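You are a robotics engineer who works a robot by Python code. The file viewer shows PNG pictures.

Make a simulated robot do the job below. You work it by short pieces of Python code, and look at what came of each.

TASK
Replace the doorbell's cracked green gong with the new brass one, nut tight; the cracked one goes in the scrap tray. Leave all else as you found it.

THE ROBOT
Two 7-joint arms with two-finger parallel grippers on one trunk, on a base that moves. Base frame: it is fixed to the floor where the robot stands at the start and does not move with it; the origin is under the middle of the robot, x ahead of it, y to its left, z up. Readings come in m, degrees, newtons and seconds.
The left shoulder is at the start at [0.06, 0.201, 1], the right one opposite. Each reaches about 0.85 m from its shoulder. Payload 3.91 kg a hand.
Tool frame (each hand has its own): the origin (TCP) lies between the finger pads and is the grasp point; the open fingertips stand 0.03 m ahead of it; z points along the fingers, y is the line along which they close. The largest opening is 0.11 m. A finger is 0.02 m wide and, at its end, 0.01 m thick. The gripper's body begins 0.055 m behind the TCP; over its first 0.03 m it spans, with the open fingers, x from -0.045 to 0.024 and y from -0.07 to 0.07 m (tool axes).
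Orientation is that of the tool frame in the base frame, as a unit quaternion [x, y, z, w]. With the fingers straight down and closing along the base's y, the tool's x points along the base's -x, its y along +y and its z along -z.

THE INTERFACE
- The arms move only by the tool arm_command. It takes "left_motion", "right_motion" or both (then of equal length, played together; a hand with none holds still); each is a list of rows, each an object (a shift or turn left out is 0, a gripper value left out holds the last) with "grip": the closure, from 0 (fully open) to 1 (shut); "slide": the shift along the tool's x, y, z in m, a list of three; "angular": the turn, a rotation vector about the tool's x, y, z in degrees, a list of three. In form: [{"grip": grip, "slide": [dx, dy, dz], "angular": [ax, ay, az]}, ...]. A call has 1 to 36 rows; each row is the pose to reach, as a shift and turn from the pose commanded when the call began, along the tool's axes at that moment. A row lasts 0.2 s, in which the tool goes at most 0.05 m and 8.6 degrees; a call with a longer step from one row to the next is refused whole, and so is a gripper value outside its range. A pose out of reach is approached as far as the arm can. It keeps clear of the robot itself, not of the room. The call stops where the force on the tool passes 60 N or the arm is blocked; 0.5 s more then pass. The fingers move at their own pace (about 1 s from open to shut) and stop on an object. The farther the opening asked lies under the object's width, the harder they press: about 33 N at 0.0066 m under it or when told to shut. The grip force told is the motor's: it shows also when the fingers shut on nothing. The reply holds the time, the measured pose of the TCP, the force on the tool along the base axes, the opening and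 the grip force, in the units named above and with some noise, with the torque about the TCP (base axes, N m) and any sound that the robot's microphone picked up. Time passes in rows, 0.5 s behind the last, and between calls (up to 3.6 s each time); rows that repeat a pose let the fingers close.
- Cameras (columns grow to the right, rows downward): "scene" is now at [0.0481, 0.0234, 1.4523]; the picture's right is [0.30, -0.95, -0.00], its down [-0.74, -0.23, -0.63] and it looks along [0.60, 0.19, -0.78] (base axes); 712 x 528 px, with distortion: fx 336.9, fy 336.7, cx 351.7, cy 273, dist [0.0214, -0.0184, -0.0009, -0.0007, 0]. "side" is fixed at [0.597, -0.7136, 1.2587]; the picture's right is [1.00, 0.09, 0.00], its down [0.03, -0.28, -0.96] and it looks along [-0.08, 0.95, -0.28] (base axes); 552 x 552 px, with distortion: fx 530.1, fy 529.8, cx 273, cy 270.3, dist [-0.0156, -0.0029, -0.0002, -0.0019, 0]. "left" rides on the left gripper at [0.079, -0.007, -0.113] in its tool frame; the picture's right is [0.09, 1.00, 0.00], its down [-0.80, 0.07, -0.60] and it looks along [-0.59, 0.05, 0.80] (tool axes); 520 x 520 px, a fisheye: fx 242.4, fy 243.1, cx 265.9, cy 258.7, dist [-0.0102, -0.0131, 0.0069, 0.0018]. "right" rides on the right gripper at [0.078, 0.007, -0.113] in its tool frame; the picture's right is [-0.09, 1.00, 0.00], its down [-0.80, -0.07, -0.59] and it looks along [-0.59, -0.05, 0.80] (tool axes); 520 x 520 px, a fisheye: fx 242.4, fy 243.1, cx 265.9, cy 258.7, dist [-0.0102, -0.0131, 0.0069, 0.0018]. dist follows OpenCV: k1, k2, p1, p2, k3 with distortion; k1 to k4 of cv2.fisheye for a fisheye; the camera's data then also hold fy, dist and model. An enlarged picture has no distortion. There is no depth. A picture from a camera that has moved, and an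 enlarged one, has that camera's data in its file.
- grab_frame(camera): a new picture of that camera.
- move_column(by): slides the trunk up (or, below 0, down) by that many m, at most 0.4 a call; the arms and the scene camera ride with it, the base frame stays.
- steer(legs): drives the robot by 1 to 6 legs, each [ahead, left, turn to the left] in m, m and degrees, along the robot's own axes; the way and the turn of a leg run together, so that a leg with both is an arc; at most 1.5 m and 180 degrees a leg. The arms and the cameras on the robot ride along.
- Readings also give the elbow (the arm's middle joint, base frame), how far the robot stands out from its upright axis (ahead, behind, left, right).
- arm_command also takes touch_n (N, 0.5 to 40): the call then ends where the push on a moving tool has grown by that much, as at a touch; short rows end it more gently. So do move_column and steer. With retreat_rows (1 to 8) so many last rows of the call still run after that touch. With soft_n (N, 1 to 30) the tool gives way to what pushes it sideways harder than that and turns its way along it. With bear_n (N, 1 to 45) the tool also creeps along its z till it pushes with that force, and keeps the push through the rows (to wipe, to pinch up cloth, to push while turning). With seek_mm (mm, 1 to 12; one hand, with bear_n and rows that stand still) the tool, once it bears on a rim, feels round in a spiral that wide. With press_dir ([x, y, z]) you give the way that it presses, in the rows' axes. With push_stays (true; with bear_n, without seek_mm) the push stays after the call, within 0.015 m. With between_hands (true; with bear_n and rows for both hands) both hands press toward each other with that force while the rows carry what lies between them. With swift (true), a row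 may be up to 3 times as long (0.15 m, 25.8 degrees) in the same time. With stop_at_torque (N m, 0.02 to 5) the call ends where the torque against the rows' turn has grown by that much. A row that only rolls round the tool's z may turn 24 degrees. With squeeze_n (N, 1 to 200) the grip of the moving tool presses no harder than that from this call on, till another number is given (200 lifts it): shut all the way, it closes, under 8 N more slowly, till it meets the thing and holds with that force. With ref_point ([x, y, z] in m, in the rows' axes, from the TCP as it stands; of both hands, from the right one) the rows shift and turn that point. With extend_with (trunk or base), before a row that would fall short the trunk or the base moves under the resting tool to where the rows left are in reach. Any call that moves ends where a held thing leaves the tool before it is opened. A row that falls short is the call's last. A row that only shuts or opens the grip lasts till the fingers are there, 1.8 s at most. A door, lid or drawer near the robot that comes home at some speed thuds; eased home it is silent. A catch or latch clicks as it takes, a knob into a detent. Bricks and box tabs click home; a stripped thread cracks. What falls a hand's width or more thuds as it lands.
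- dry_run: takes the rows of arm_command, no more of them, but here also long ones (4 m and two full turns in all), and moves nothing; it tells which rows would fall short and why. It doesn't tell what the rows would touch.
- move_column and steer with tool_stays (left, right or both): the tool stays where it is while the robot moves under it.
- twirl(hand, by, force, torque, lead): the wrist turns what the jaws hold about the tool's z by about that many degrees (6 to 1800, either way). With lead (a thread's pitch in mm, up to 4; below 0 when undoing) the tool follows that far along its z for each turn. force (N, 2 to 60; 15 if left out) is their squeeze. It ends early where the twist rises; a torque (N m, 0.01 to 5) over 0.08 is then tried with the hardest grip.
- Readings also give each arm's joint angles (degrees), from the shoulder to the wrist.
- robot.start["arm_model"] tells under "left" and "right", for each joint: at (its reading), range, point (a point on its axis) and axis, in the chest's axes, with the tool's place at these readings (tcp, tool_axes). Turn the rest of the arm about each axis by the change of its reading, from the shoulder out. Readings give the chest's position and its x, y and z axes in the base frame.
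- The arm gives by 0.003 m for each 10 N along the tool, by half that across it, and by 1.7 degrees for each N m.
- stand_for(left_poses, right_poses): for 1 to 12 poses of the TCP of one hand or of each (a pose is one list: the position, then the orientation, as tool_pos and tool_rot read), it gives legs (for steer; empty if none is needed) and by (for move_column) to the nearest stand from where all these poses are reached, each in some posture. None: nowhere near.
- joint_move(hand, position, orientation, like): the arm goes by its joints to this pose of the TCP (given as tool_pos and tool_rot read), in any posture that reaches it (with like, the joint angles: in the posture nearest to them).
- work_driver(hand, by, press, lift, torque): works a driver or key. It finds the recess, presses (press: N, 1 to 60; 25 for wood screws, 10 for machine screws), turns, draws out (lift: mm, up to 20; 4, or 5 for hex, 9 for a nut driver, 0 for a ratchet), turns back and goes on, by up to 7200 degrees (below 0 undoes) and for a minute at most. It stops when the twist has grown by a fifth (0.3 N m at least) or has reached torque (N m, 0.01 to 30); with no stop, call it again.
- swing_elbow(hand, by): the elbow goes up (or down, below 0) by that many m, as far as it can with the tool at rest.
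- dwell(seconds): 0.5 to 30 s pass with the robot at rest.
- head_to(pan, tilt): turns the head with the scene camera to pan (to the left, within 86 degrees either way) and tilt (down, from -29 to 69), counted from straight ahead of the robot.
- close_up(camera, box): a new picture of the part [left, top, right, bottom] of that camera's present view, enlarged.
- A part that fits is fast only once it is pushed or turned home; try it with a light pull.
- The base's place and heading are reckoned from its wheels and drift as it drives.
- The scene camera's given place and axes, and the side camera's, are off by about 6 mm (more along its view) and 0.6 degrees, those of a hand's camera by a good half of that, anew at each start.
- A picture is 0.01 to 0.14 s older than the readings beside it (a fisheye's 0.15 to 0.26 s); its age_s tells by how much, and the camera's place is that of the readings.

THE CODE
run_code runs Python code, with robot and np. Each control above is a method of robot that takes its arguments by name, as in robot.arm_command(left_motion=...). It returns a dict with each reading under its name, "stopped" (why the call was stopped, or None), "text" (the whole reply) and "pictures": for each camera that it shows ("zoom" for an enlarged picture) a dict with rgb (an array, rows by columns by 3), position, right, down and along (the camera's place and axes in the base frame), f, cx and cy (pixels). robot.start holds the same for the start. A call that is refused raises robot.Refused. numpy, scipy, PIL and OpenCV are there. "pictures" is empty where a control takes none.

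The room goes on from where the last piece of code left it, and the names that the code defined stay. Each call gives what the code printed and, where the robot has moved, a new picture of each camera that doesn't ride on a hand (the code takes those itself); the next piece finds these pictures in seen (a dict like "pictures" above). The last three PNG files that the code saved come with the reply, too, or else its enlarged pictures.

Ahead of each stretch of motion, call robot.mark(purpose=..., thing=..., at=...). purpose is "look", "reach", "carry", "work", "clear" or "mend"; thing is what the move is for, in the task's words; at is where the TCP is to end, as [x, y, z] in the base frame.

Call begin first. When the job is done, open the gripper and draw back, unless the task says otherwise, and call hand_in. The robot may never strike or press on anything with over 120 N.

Request:
begin()

```text
The code runs in /workdir/runs/start0.
time_s: 0.0
left_tool_pos: [0.4359, 0.0921, 1.1727]
left_tool_rot: [0.001, 1.0, 0.0, -0.001]
left_contact_force: [0.2, 0.1, 0.4]
left_wrist_torque: [-0.01, 0.01, 0.03]
left_width: 0.1098
left_gripper_force: 0.0
left_joint angles: [-28.3, 22.4, 5.4, 66.5, -19.1, 101.9, 31.3]
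left_elbow: [0.1728, 0.252, 1.3149]
right_tool_pos: [0.3526, -0.2716, 1.0838]
right_tool_rot: [0.0, 1.0, 0.0, -0.001]
right_contact_force: [0.0, 0.5, 0.5]
right_wrist_torque: [-0.02, 0.02, 0.01]
right_width: 0.1102
right_gripper_force: 0.1
right_joint angles: [-12.9, -2.7, -6.0, 100.3, -20.3, 85.2, 9.0]
right_elbow: [0.0432, -0.3208, 1.3137]
trunk travel left (down, up): [-0.444, 0.146]
robot x, y, heading: [-0.0024, -0.0001, -0.1]
stands out: [0.487, 0.287, 0.329, 0.387]
chest position: [0.0007, -0.001, 1.0002]
chest axes: [[1.0, 0.0, -0.0013], [0.0, 1.0, 0.0004], [0.0013, -0.0004, 1.0]]
head pan, tilt: [17.5, 51.0]
at 0 s; pictures: scene, side
```

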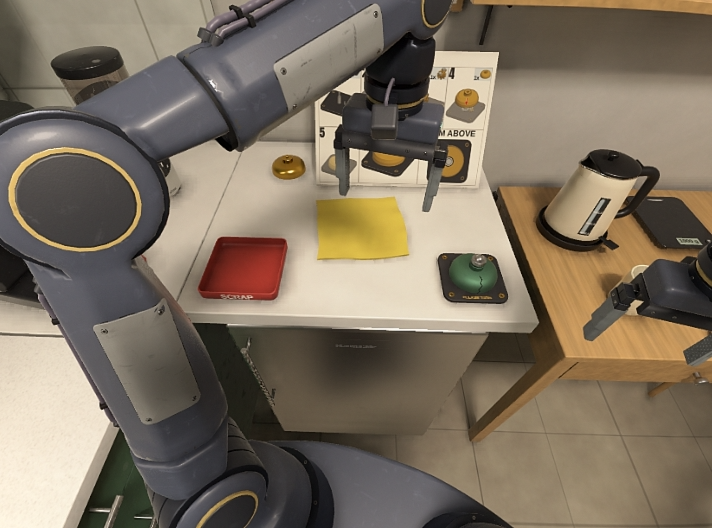

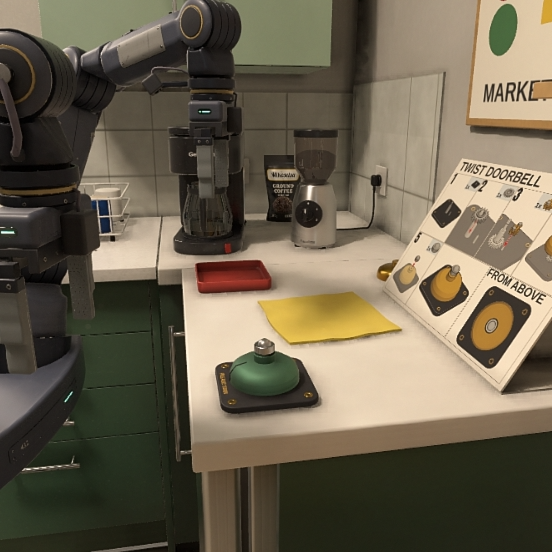

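```python
from PIL import Image
import cv2, json
def sv(p,name):
    Image.fromarray(p['rgb'].astype(np.uint8)).save(name)
def zoom(cam,box,name):
    r=robot.close_up(camera=cam,box=box)
    p=r['pictures']['zoom']; sv(p,name); return p
print(robot.start.keys())
z1=zoom('side',[380,150,552,400],'a.png')
z2=zoom('side',[205,315,335,425],'b.png')
z3=zoom('scene',[425,235,520,315],'c.png')
print({k:(v if k!='rgb' else v.shape) for k,v in z1.items()})
print({k:(v if k!='rgb' else v.shape) for k,v in robot.start['pictures']['scene'].items()})
print(robot.start['arm_model'])
```

```text
dict_keys(['stopped', 'text', 'time_s', 'left_tool_pos', 'left_tool_rot', 'left_contact_force', 'left_wrist_torque', 'left_width', 'left_gripper_force', 'left_joint angles', 'left_elbow', 'right_tool_pos', 'right_tool_rot', 'right_contact_force', 'right_wrist_torque', 'right_width', 'right_gripper_force', 'right_joint angles', 'right_elbow', 'trunk travel left (down, up)', 'robot x, y, heading', 'stands out', 'chest position', 'chest axes', 'head pan, tilt', 'pictures', 'arm_model'])
{'position': array([ 0.597 , -0.7136,  1.2587]), 'right': array([0.9961, 0.0886, 0.    ]), 'down': array([ 0.0252, -0.2839, -0.9585]), 'along': array([-0.0849,  0.9548, -0.285 ]), 'f': 1161.0, 'cx': -78.1, 'cy': 265.5, 'age_s': 0.089, 'rgb': (552, 552, 3)}
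{'position': array([0.0481, 0.0234, 1.4523]), 'right': array([ 3.006e-01, -9.538e-01, -8.000e-04]), 'down': array([-0.7415, -0.2332, -0.6291]), 'along': array([ 0.5998,  0.1897, -0.7773]), 'f': 336.9, 'cx': 351.7, 'cy': 273.0, 'fy': 336.7, 'dist': array([ 0.0214, -0.0184, -0.0009, -0.0007,  0.    ]), 'model': 'radial', 'age_s': 0.104, 'rgb': (528, 712, 3)}
{'left': {'at': [-28.31, 22.42, 5.37, 66.51, -19.1, 101.92, 31.28], 'range': [[-129.0, 129.0], [-84.0, 118.0], [-147.0, 147.0], [2.0, 152.0], [-164.0, 164.0], [-115.0, 115.0], [-172.0, 172.0]], 'point': [[0.0589, 0.1466, -0.1509], [0.0587, 0.2018, 0.0002], [0.0926, 0.2168, 0.0946], [0.1717, 0.2517, 0.3148], [0.2552, 0.201, 0.3356], [0.4325, 0.0932, 0.3798], [0.4326, 0.0932, 0.3098]], 'axis': [[-0.0013, 0.3433, 0.9392], [0.4747, 0.8269, -0.3016], [-0.3345, -0.1474, -0.9308], [0.5489, 0.7724, -0.3196], [-0.8359, 0.5078, -0.2083], [0.5191, 0.8547, 0.0005], [-0.0017, 0.0004, 1.0]], 'slides': [False, False, False, False, False, False, False], 'tcp': [0.4329, 0.0931, 0.1748], 'tool_axes': [[-1.0, -0.0001, -0.0017], [-0.0001, 1.0, -0.0004], [0.0017, -0.0004, -1.0]]}, 'right': {'at': [-12.86, -2.72, -6.04, 100.29, -20.26, 85.19, 9.04], 'range': [[-129.0, 129.0], [-84.0, 118.0], [-147.0, 147.0], [2.0, 152.0], [-164.0, 164.0], [-115.0, 115.0], [-172.0, 172.0]], 'point': [[0.0589, -0.1459, -0.1508], [0.0587, -0.201, 0.0004], [0.0538, -0.2367, 0.0952], [0.0426, -0.32, 0.3163], [0.1409, -0.3044, 0.3081], [0.3497, -0.2712, 0.2907], [0.3498, -0.2712, 0.2207]], 'axis': [[0.0013, 0.3425, -0.9395], [-0.223, 0.916, 0.3336], [-0.0475, -0.352, 0.9348], [-0.1193, 0.9311, 0.3446], [0.9843, 0.1565, -0.0822], [-0.1571, 0.9876, -0.0005], [0.0016, -0.0002, -1.0]], 'slides': [False, False, False, False, False, False, False], 'tcp': [0.35, -0.2712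, 0.0857], 'tool_axes': [[-1.0, 0.0, -0.0016], [0.0, 1.0, -0.0002], [0.0016, -0.0002, -1.0]]}}
at 0 s; pictures: a.png, b.png, c.png
```

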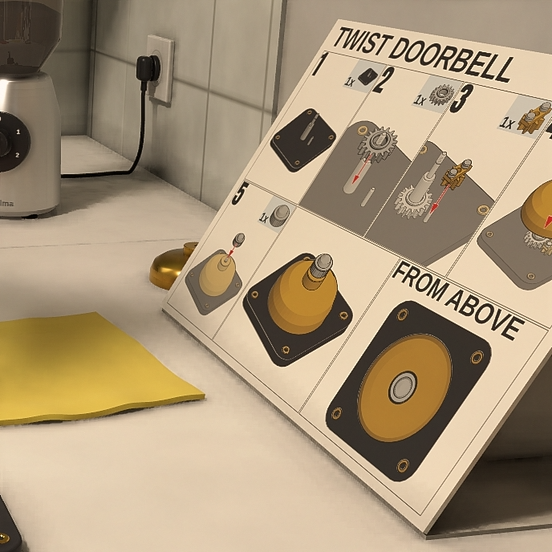

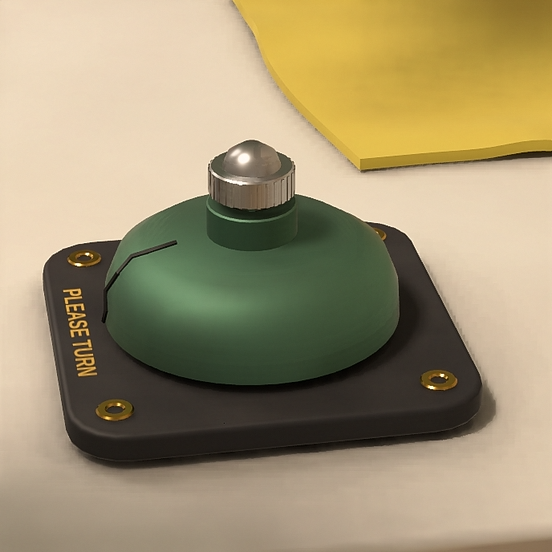

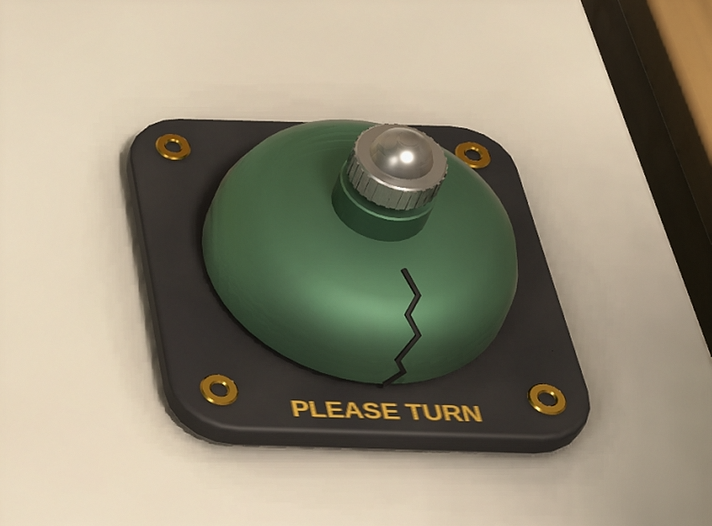

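```python
z4=zoom('scene',[305,40,505,195],'a.png')
z5=zoom('scene',[255,140,325,192],'b.png')
z6=zoom('side',[420,160,552,292],'c.png')
```

```text
at 0 s; pictures: a.png, b.png, c.png
```

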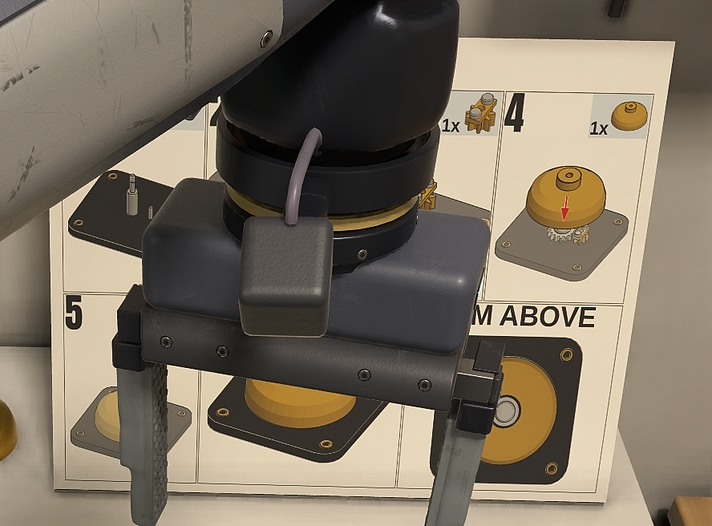

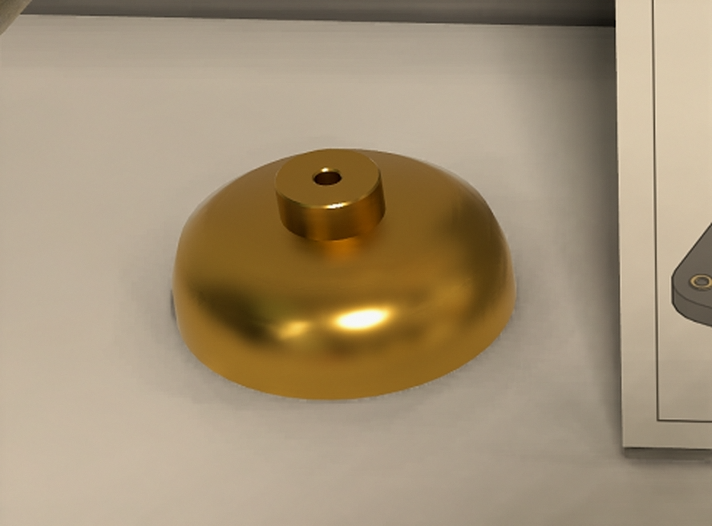

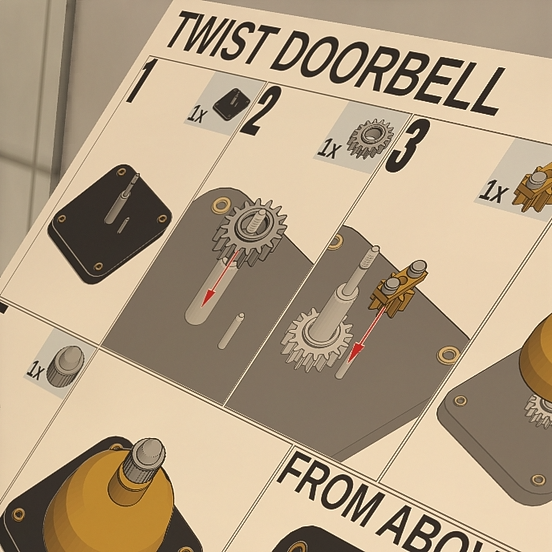

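```python
pl=robot.grab_frame(camera='left')['pictures']['left']; sv(pl,'a.png')
pr=robot.grab_frame(camera='right')['pictures']['right']; sv(pr,'b.png')
z7=zoom('side',[355,240,415,300],'c.png')
print({k:(v if k!='rgb' else v.shape) for k,v in pl.items()})
```

```text
{'position': array([0.3585, 0.0853, 1.2855]), 'right': array([-0.0889,  0.996 , -0.0015]), 'down': array([0.8012, 0.0724, 0.594 ]), 'along': array([ 0.5918,  0.0516, -0.8045]), 'f': 242.4, 'cx': 265.9, 'cy': 258.7, 'fy': 243.1, 'dist': array([-0.0102, -0.0131,  0.0069,  0.0018]), 'model': 'fisheye', 'age_s': 0.202, 'rgb': (520, 520, 3)}
at 0 s; pictures: a.png, b.png, c.png
```

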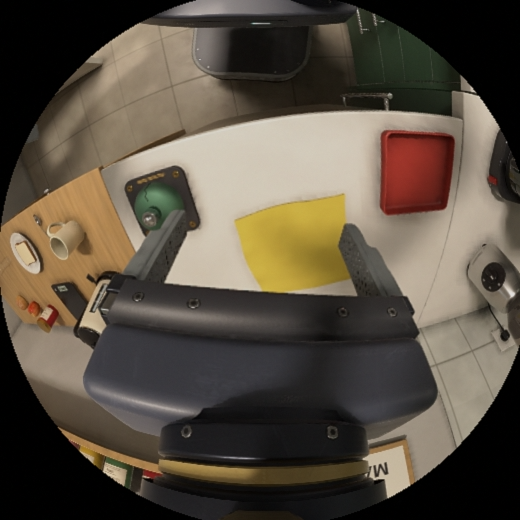

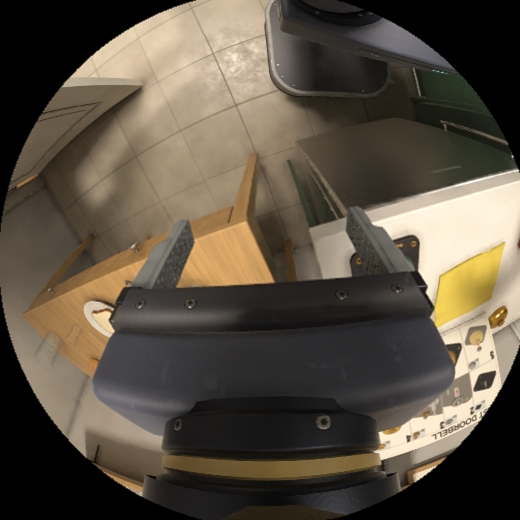

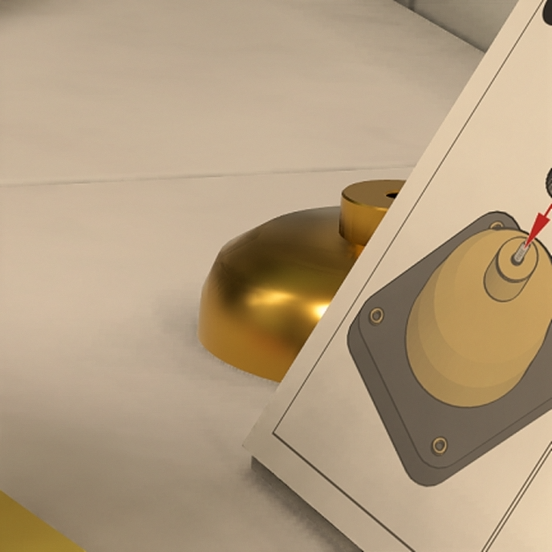

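```python
from scipy.spatial.transform import Rotation as Rot
from scipy.optimize import least_squares
def Rc(p): return np.array([p['right'],p['down'],p['along']]).T
def ray(p,u,v):
    fx=p['f']; fy=p.get('fy',fx)
    K=np.array([[fx,0,p['cx']],[0,fy,p['cy']],[0,0,1]])
    pt=np.array([[[u,v]]],float)
    if p.get('model')=='fisheye':
        x,y=(u-p['cx'])/fx,(v-p['cy'])/fy
        td=np.hypot(x,y); k=p['dist']; t=td
        for i in range(20):
            t=td/(1+k[0]*t**2+k[1]*t**4+k[2]*t**6+k[3]*t**8)
        d=np.array([x/td*np.sin(t),y/td*np.sin(t),np.cos(t)])
    elif 'dist' in p:
        x,y=cv2.undistortPoints(pt,K,np.array(p['dist']))[0,0]; d=np.array([x,y,1])
    else: d=np.array([(u-p['cx'])/fx,(v-p['cy'])/fy,1])
    d=Rc(p)@d
    return np.array(p['position']),d/np.linalg.norm(d)
def proj(p,X):
    X=np.atleast_2d(X)
    c=(X-np.array(p['position']))@Rc(p)
    fx=p['f']; fy=p.get('fy',fx)
    if p.get('model')=='fisheye':
        r=np.hypot(c[:,0],c[:,1]); t=np.arctan2(r,c[:,2]); k=p['dist']
        td=t*(1+k[0]*t**2+k[1]*t**4+k[2]*t**6+k[3]*t**8)
        return np.c_[fx*td*c[:,0]/r+p['cx'],fy*td*c[:,1]/r+p['cy']]
    if 'dist' in p:
        K=np.array([[fx,0,p['cx']],[0,fy,p['cy']],[0,0,1]])
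        return cv2.projectPoints(c.reshape(-1,1,3),np.zeros(3),np.zeros(3),K,np.array(p['dist']))[0][:,0]
    return np.c_[fx*c[:,0]/c[:,2]+p['cx'],fy*c[:,1]/c[:,2]+p['cy']]
def tri(*rs):
    A=np.zeros((3,3));b=np.zeros(3)
    for o,d in rs:
        M=np.eye(3)-np.outer(d,d);A+=M;b+=M@o
    X=np.linalg.solve(A,b)
    return X,[np.linalg.norm(np.cross(X-o,d)) for o,d in rs]
def onz(r,z):
    o,d=r; return o+d*(z-o[2])/d[2]
np.set_printoptions(precision=4,suppress=True)
# grommets: side z2 ; scene z3
pairs={'near-left(-x,+y)':((84,258),(218,389)),'near-right':((114,409),(546,398)),'far-right':((438,379),(472,155)),'nut dome':((251,158),(400,152))}
for k,(a,b) in pairs.items():
    print(k,tri(ray(z2,*a),ray(z3,*b)))
print('brass hole',tri(ray(z5,327,177),ray(z7,398,195)))
print('board corner',tri(ray(z5,624,447),ray(z7,243,448)))
S0=robot.start['pictures']['scene']; D0=robot.start['pictures']['side']
z8=zoom('scene',[185,222,305,312],'a.png')
z9=zoom('side',[185,235,285,315],'b.png')
z10=zoom('scene',[300,185,425,275],'c.png')
```

```text
near-left(-x,+y) (array([ 0.4693, -0.0464,  0.917 ]), [np.float64(0.00055617785637869), np.float64(0.0005561778563785932)])
near-right (array([ 0.4949, -0.1393,  0.9167]), [np.float64(0.00017860530408270834), np.float64(0.000178605304082738)])
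far-right (array([ 0.5881, -0.1133,  0.916 ]), [np.float64(0.0006619126431757796), np.float64(0.0006619126431756287)])
nut dome (array([ 0.5286, -0.0795,  0.9702]), [np.float64(0.0006934374130966632), np.float64(0.0006934374130968645)])
brass hole (array([0.7724, 0.4341, 0.9428]), [np.float64(0.0019071936234349952), np.float64(0.0019071936234349828)])
board corner (array([0.7269, 0.3348, 0.9104]), [np.float64(0.001815634848958455), np.float64(0.001815634848958525)])
at 0 s; pictures: a.png, b.png, c.png
```

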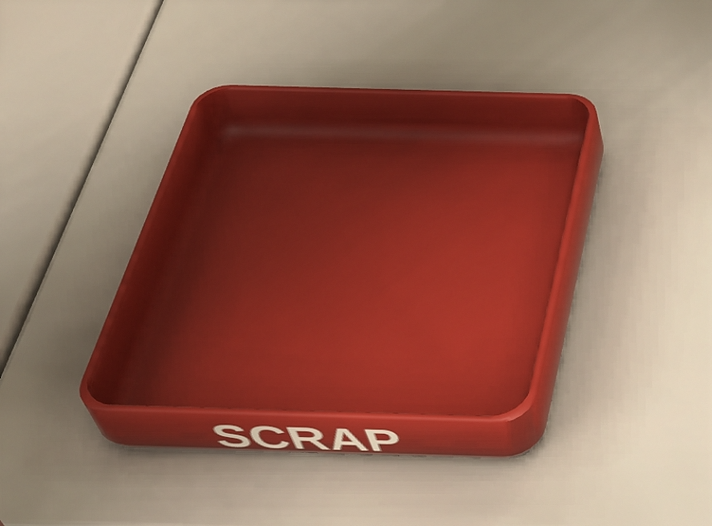

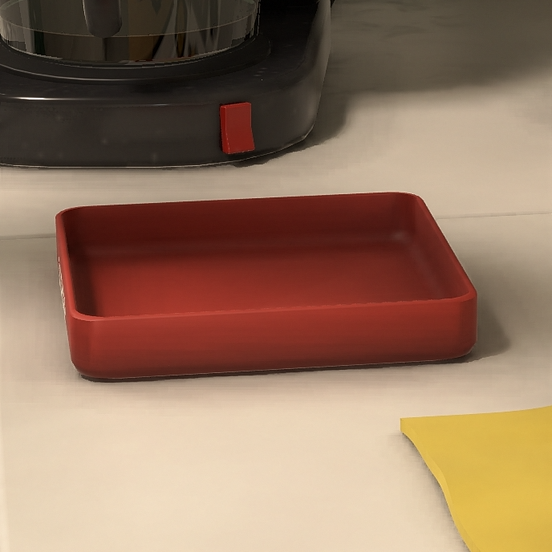

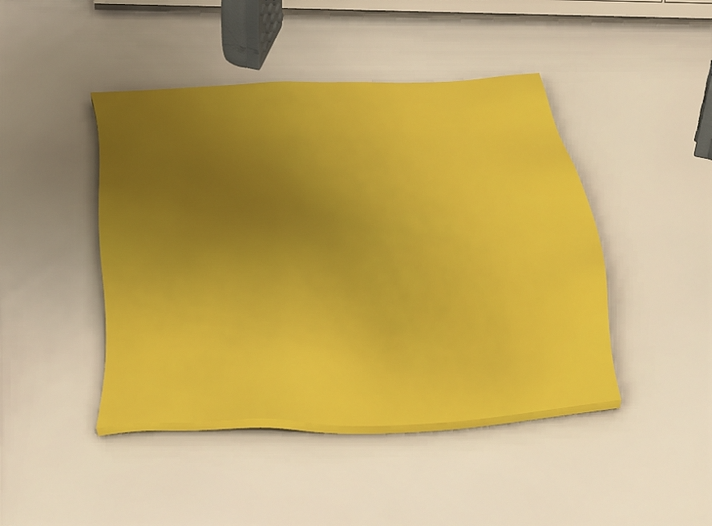

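```python
C=np.array([0.5286,-0.0797])
zs=zoom('side',[222,322,306,406],'b.png')
zs2=zoom('side',[244,330,284,370],'c.png')
def circ(c,z,r,n=90):
    t=np.linspace(0,2*np.pi,n); return np.c_[c[0]+r*np.cos(t),c[1]+r*np.sin(t),np.full(n,z)]
def draw(p,curves,name,scale=1,pts=None):
    im=cv2.resize(p['rgb'].astype(np.uint8),None,fx=scale,fy=scale,interpolation=cv2.INTER_CUBIC).copy()
    cols=[(255,0,0),(0,255,255),(255,0,255),(0,0,255),(255,255,0),(0,255,0)]
    for i,cv in enumerate(curves):
        q=(proj(p,cv)+0.5)*scale-0.5
        for a in q: cv2.circle(im,(int(round(a[0])),int(round(a[1]))),1,cols[i%6],-1)
    Image.fromarray(im).save(name)
draw(zs,[circ(C,0.922,0.043),circ(C,0.9465,0.0128),circ(C,0.9545,0.0128),circ(C,0.958,0.012),circ(C,0.967,0.012)],'a.png',2)
for a,b in [((60,212),(88,402)),((73,316),(525,415)),((474,297),(593,98)),((415,195),(203,90))]:
    print('tray',tri(ray(z9,*a),ray(z8,*b)))
for b in [(92,93),(540,73),(620,403),(98,430)]:
    print('cloth',onz(ray(z10,*b),0.91))
print('board BR',tri(ray(z1,425,535),ray(z4,604,503)))
print('board TL',ray(z1,336,20))
print('board TR ray',ray(z4,675,42))
```

```text
tray (array([0.3217, 0.4141, 0.9328]), [np.float64(0.0011103576068494823), np.float64(0.0011103576068496558)])
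tray (array([0.3588, 0.2752, 0.934 ]), [np.float64(0.0009226481834657314), np.float64(0.0009226481834657765)])
tray (array([0.5001, 0.316 , 0.9317]), [np.float64(0.001641429952812311), np.float64(0.001641429952812433)])
tray (array([0.4619, 0.4579, 0.9304]), [np.float64(0.0021007774207489394), np.float64(0.002100777420749098)])
cloth [0.664  0.3114 0.91  ]
cloth [0.7366 0.1263 0.91  ]
cloth [0.5526 0.0531 0.91  ]
cloth [0.4803 0.2374 0.91  ]
board BR (array([ 0.8407, -0.0712,  0.9061]), [np.float64(0.001167722599358232), np.float64(0.0011677225993581481)])
board TL (array([ 0.597 , -0.7136,  1.2587]), array([ 0.2448,  0.9666, -0.076 ]))
board TR ray (array([0.0481, 0.0234, 1.4523]), array([ 0.9552, -0.0575, -0.2903]))
at 0 s; pictures: b.png, c.png, a.png
```

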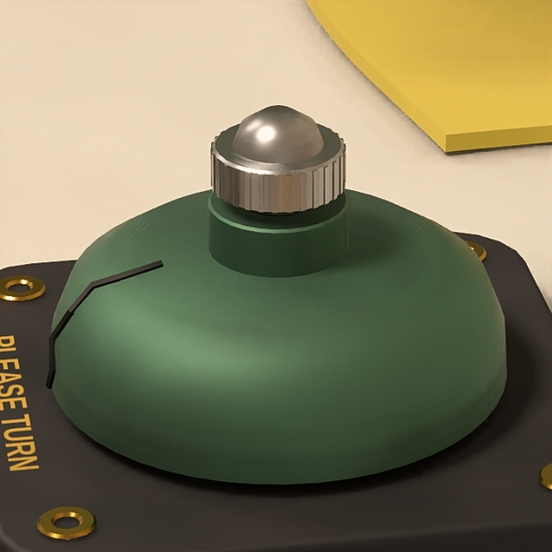

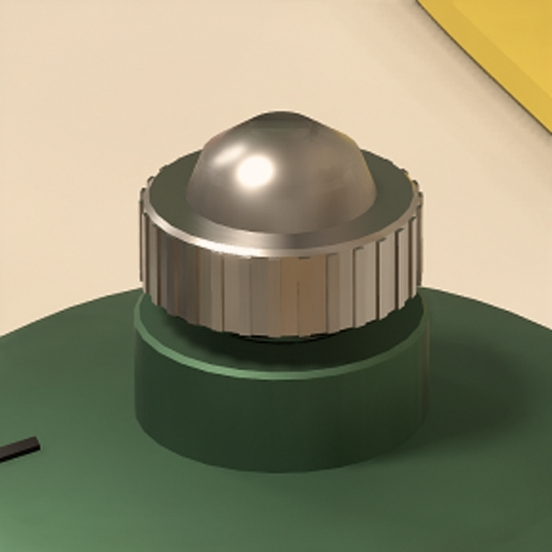

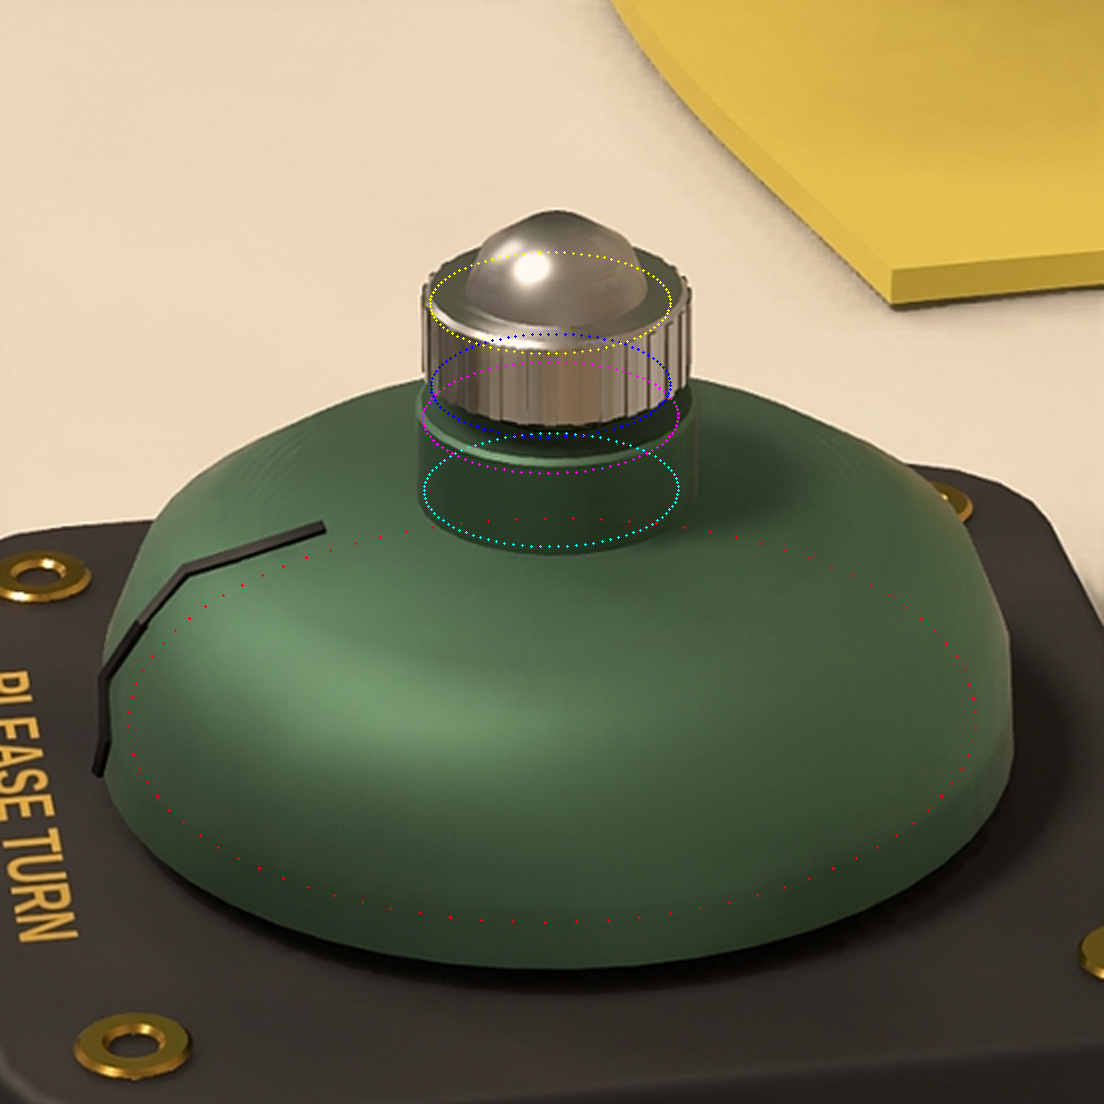

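```python
st=robot.start
def pose(r,h): return np.array(r[h+'_tool_pos']),Rot.from_quat(r[h+'_tool_rot'])
def finger_pts(r,h):
    P,R=pose(r,h); w=r[h+'_width']/2; out=[]
    for s in(-1,1):
        cs=[(-.01,s*w),(.01,s*w),(.01,s*(w+.01)),(-.01,s*(w+.01)),(-.01,s*w)]
        pts=[]
        for a,b in zip(cs[:-1],cs[1:]):
            for t in np.linspace(0,1,8): pts.append([a[0]+(b[0]-a[0])*t,a[1]+(b[1]-a[1])*t,0.03])
            for z in np.linspace(0,0.03,10): pts.append([a[0],a[1],z])
        out.append(P+R.apply(pts))
    return out
a=zoom('side',[175,150,240,215],'a.png'); draw(a,finger_pts(st,'left'),'a.png',2)
b=zoom('side',[0,310,80,390],'b.png'); draw(b,finger_pts(st,'right'),'b.png',2)
c=zoom('scene',[325,140,450,230],'c.png'); draw(c,finger_pts(st,'left'),'c.png',2)
cal0=dict(sl=a,sr=b,cl=c)
```

```text
at 0 s; pictures: a.png, b.png, c.png
```

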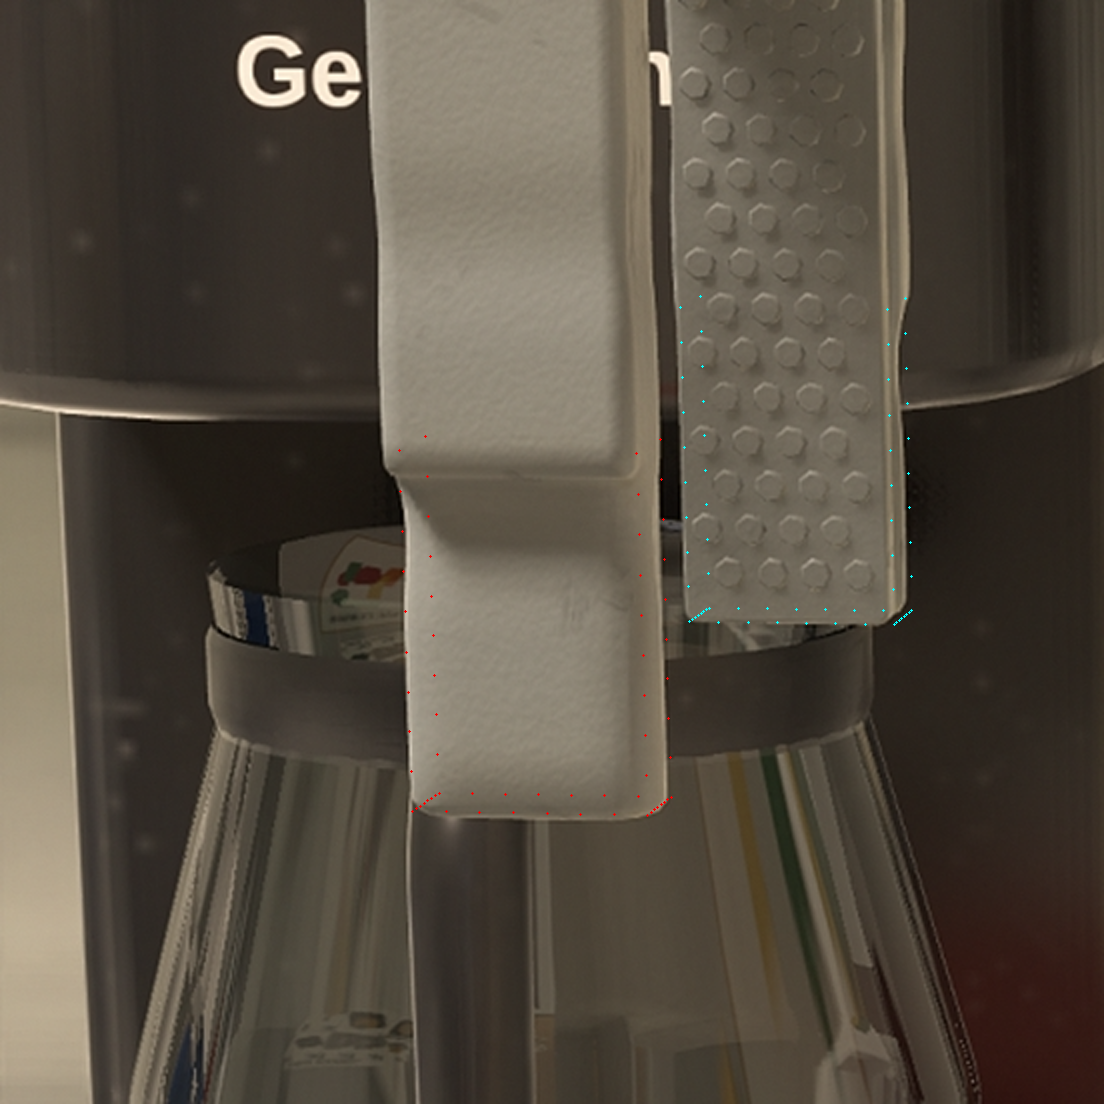

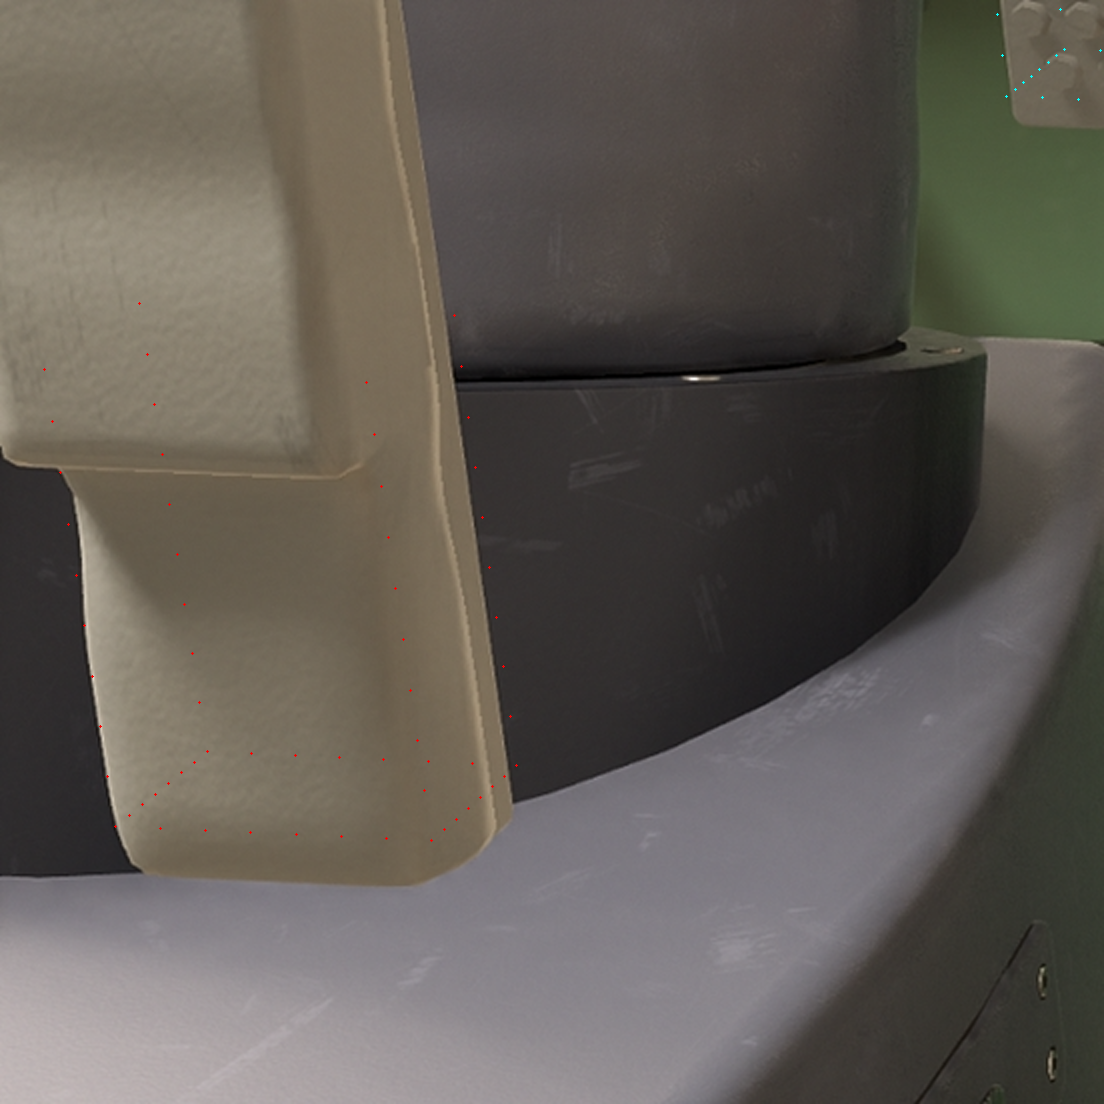

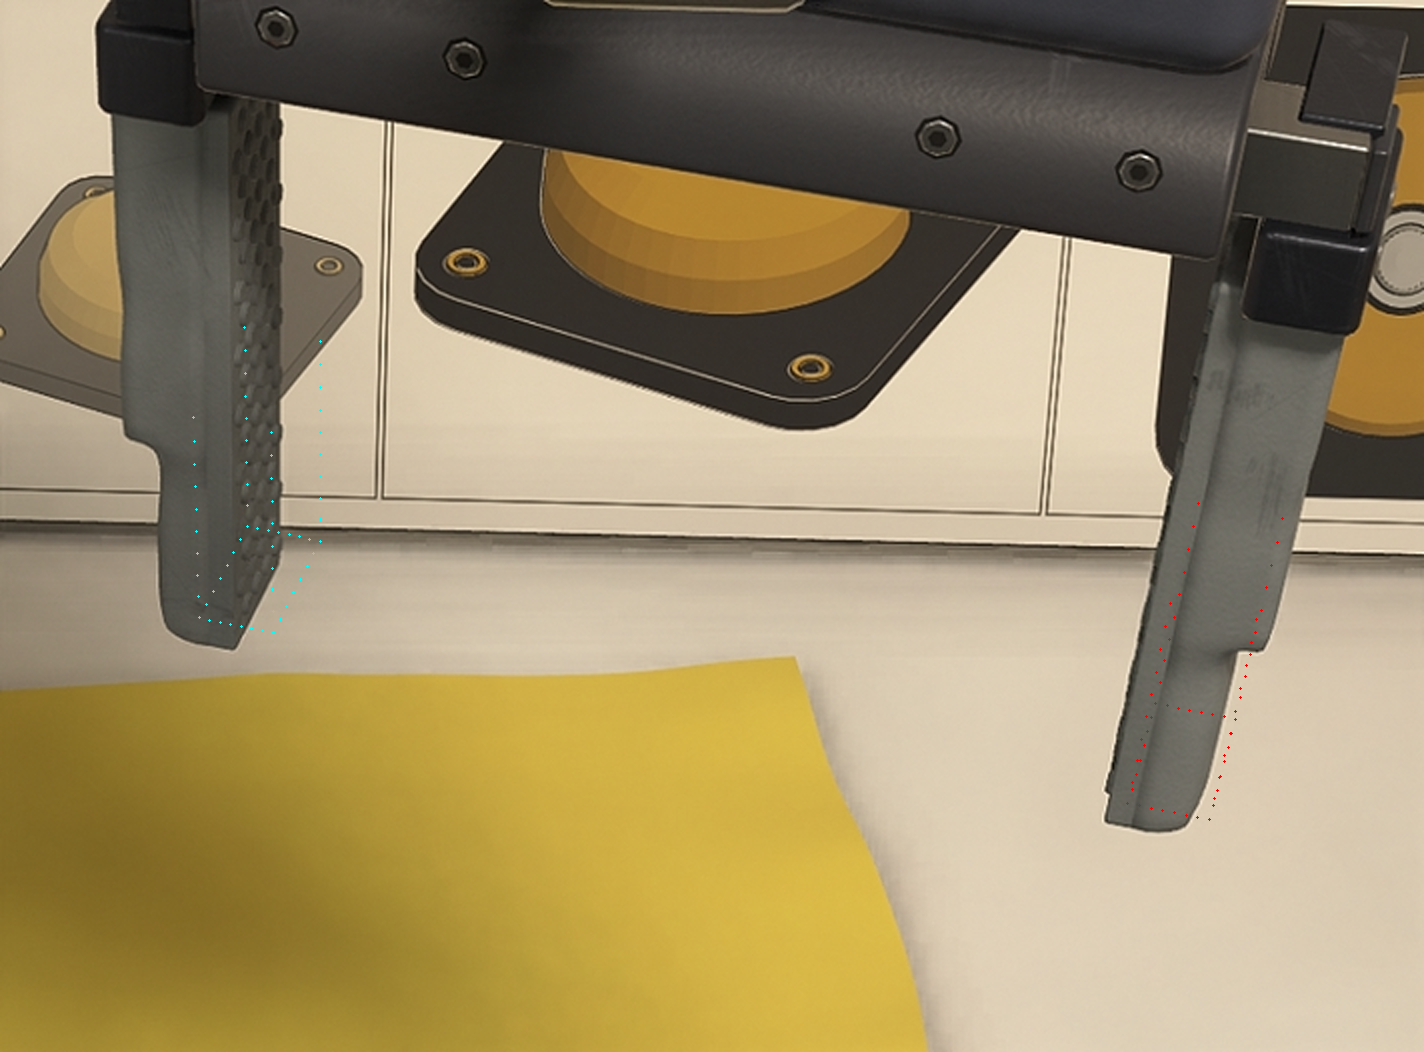

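```python
a=zoom('scene',[570,275,712,380],'a.png'); draw(a,finger_pts(st,'right'),'a.png',2)
b=zoom('right',[130,130,410,330],'b.png'); draw(b,finger_pts(st,'right'),'b.png',2)
c=zoom('left',[130,130,410,330],'c.png'); draw(c,finger_pts(st,'left'),'c.png',2)
cal0.update(cr=a,rr=b,ll=c)
print({k:(v if k!='rgb' else v.shape) for k,v in c.items()})
```

```text
{'position': array([0.3585, 0.0853, 1.2855]), 'right': array([-0.0889,  0.996 , -0.0015]), 'down': array([0.8012, 0.0724, 0.594 ]), 'along': array([ 0.5918,  0.0516, -0.8045]), 'f': 348.5, 'cx': 249.6, 'cy': 319.4, 'age_s': 0.202, 'rgb': (520, 520, 3)}
at 0 s; pictures: a.png, b.png, c.png
```

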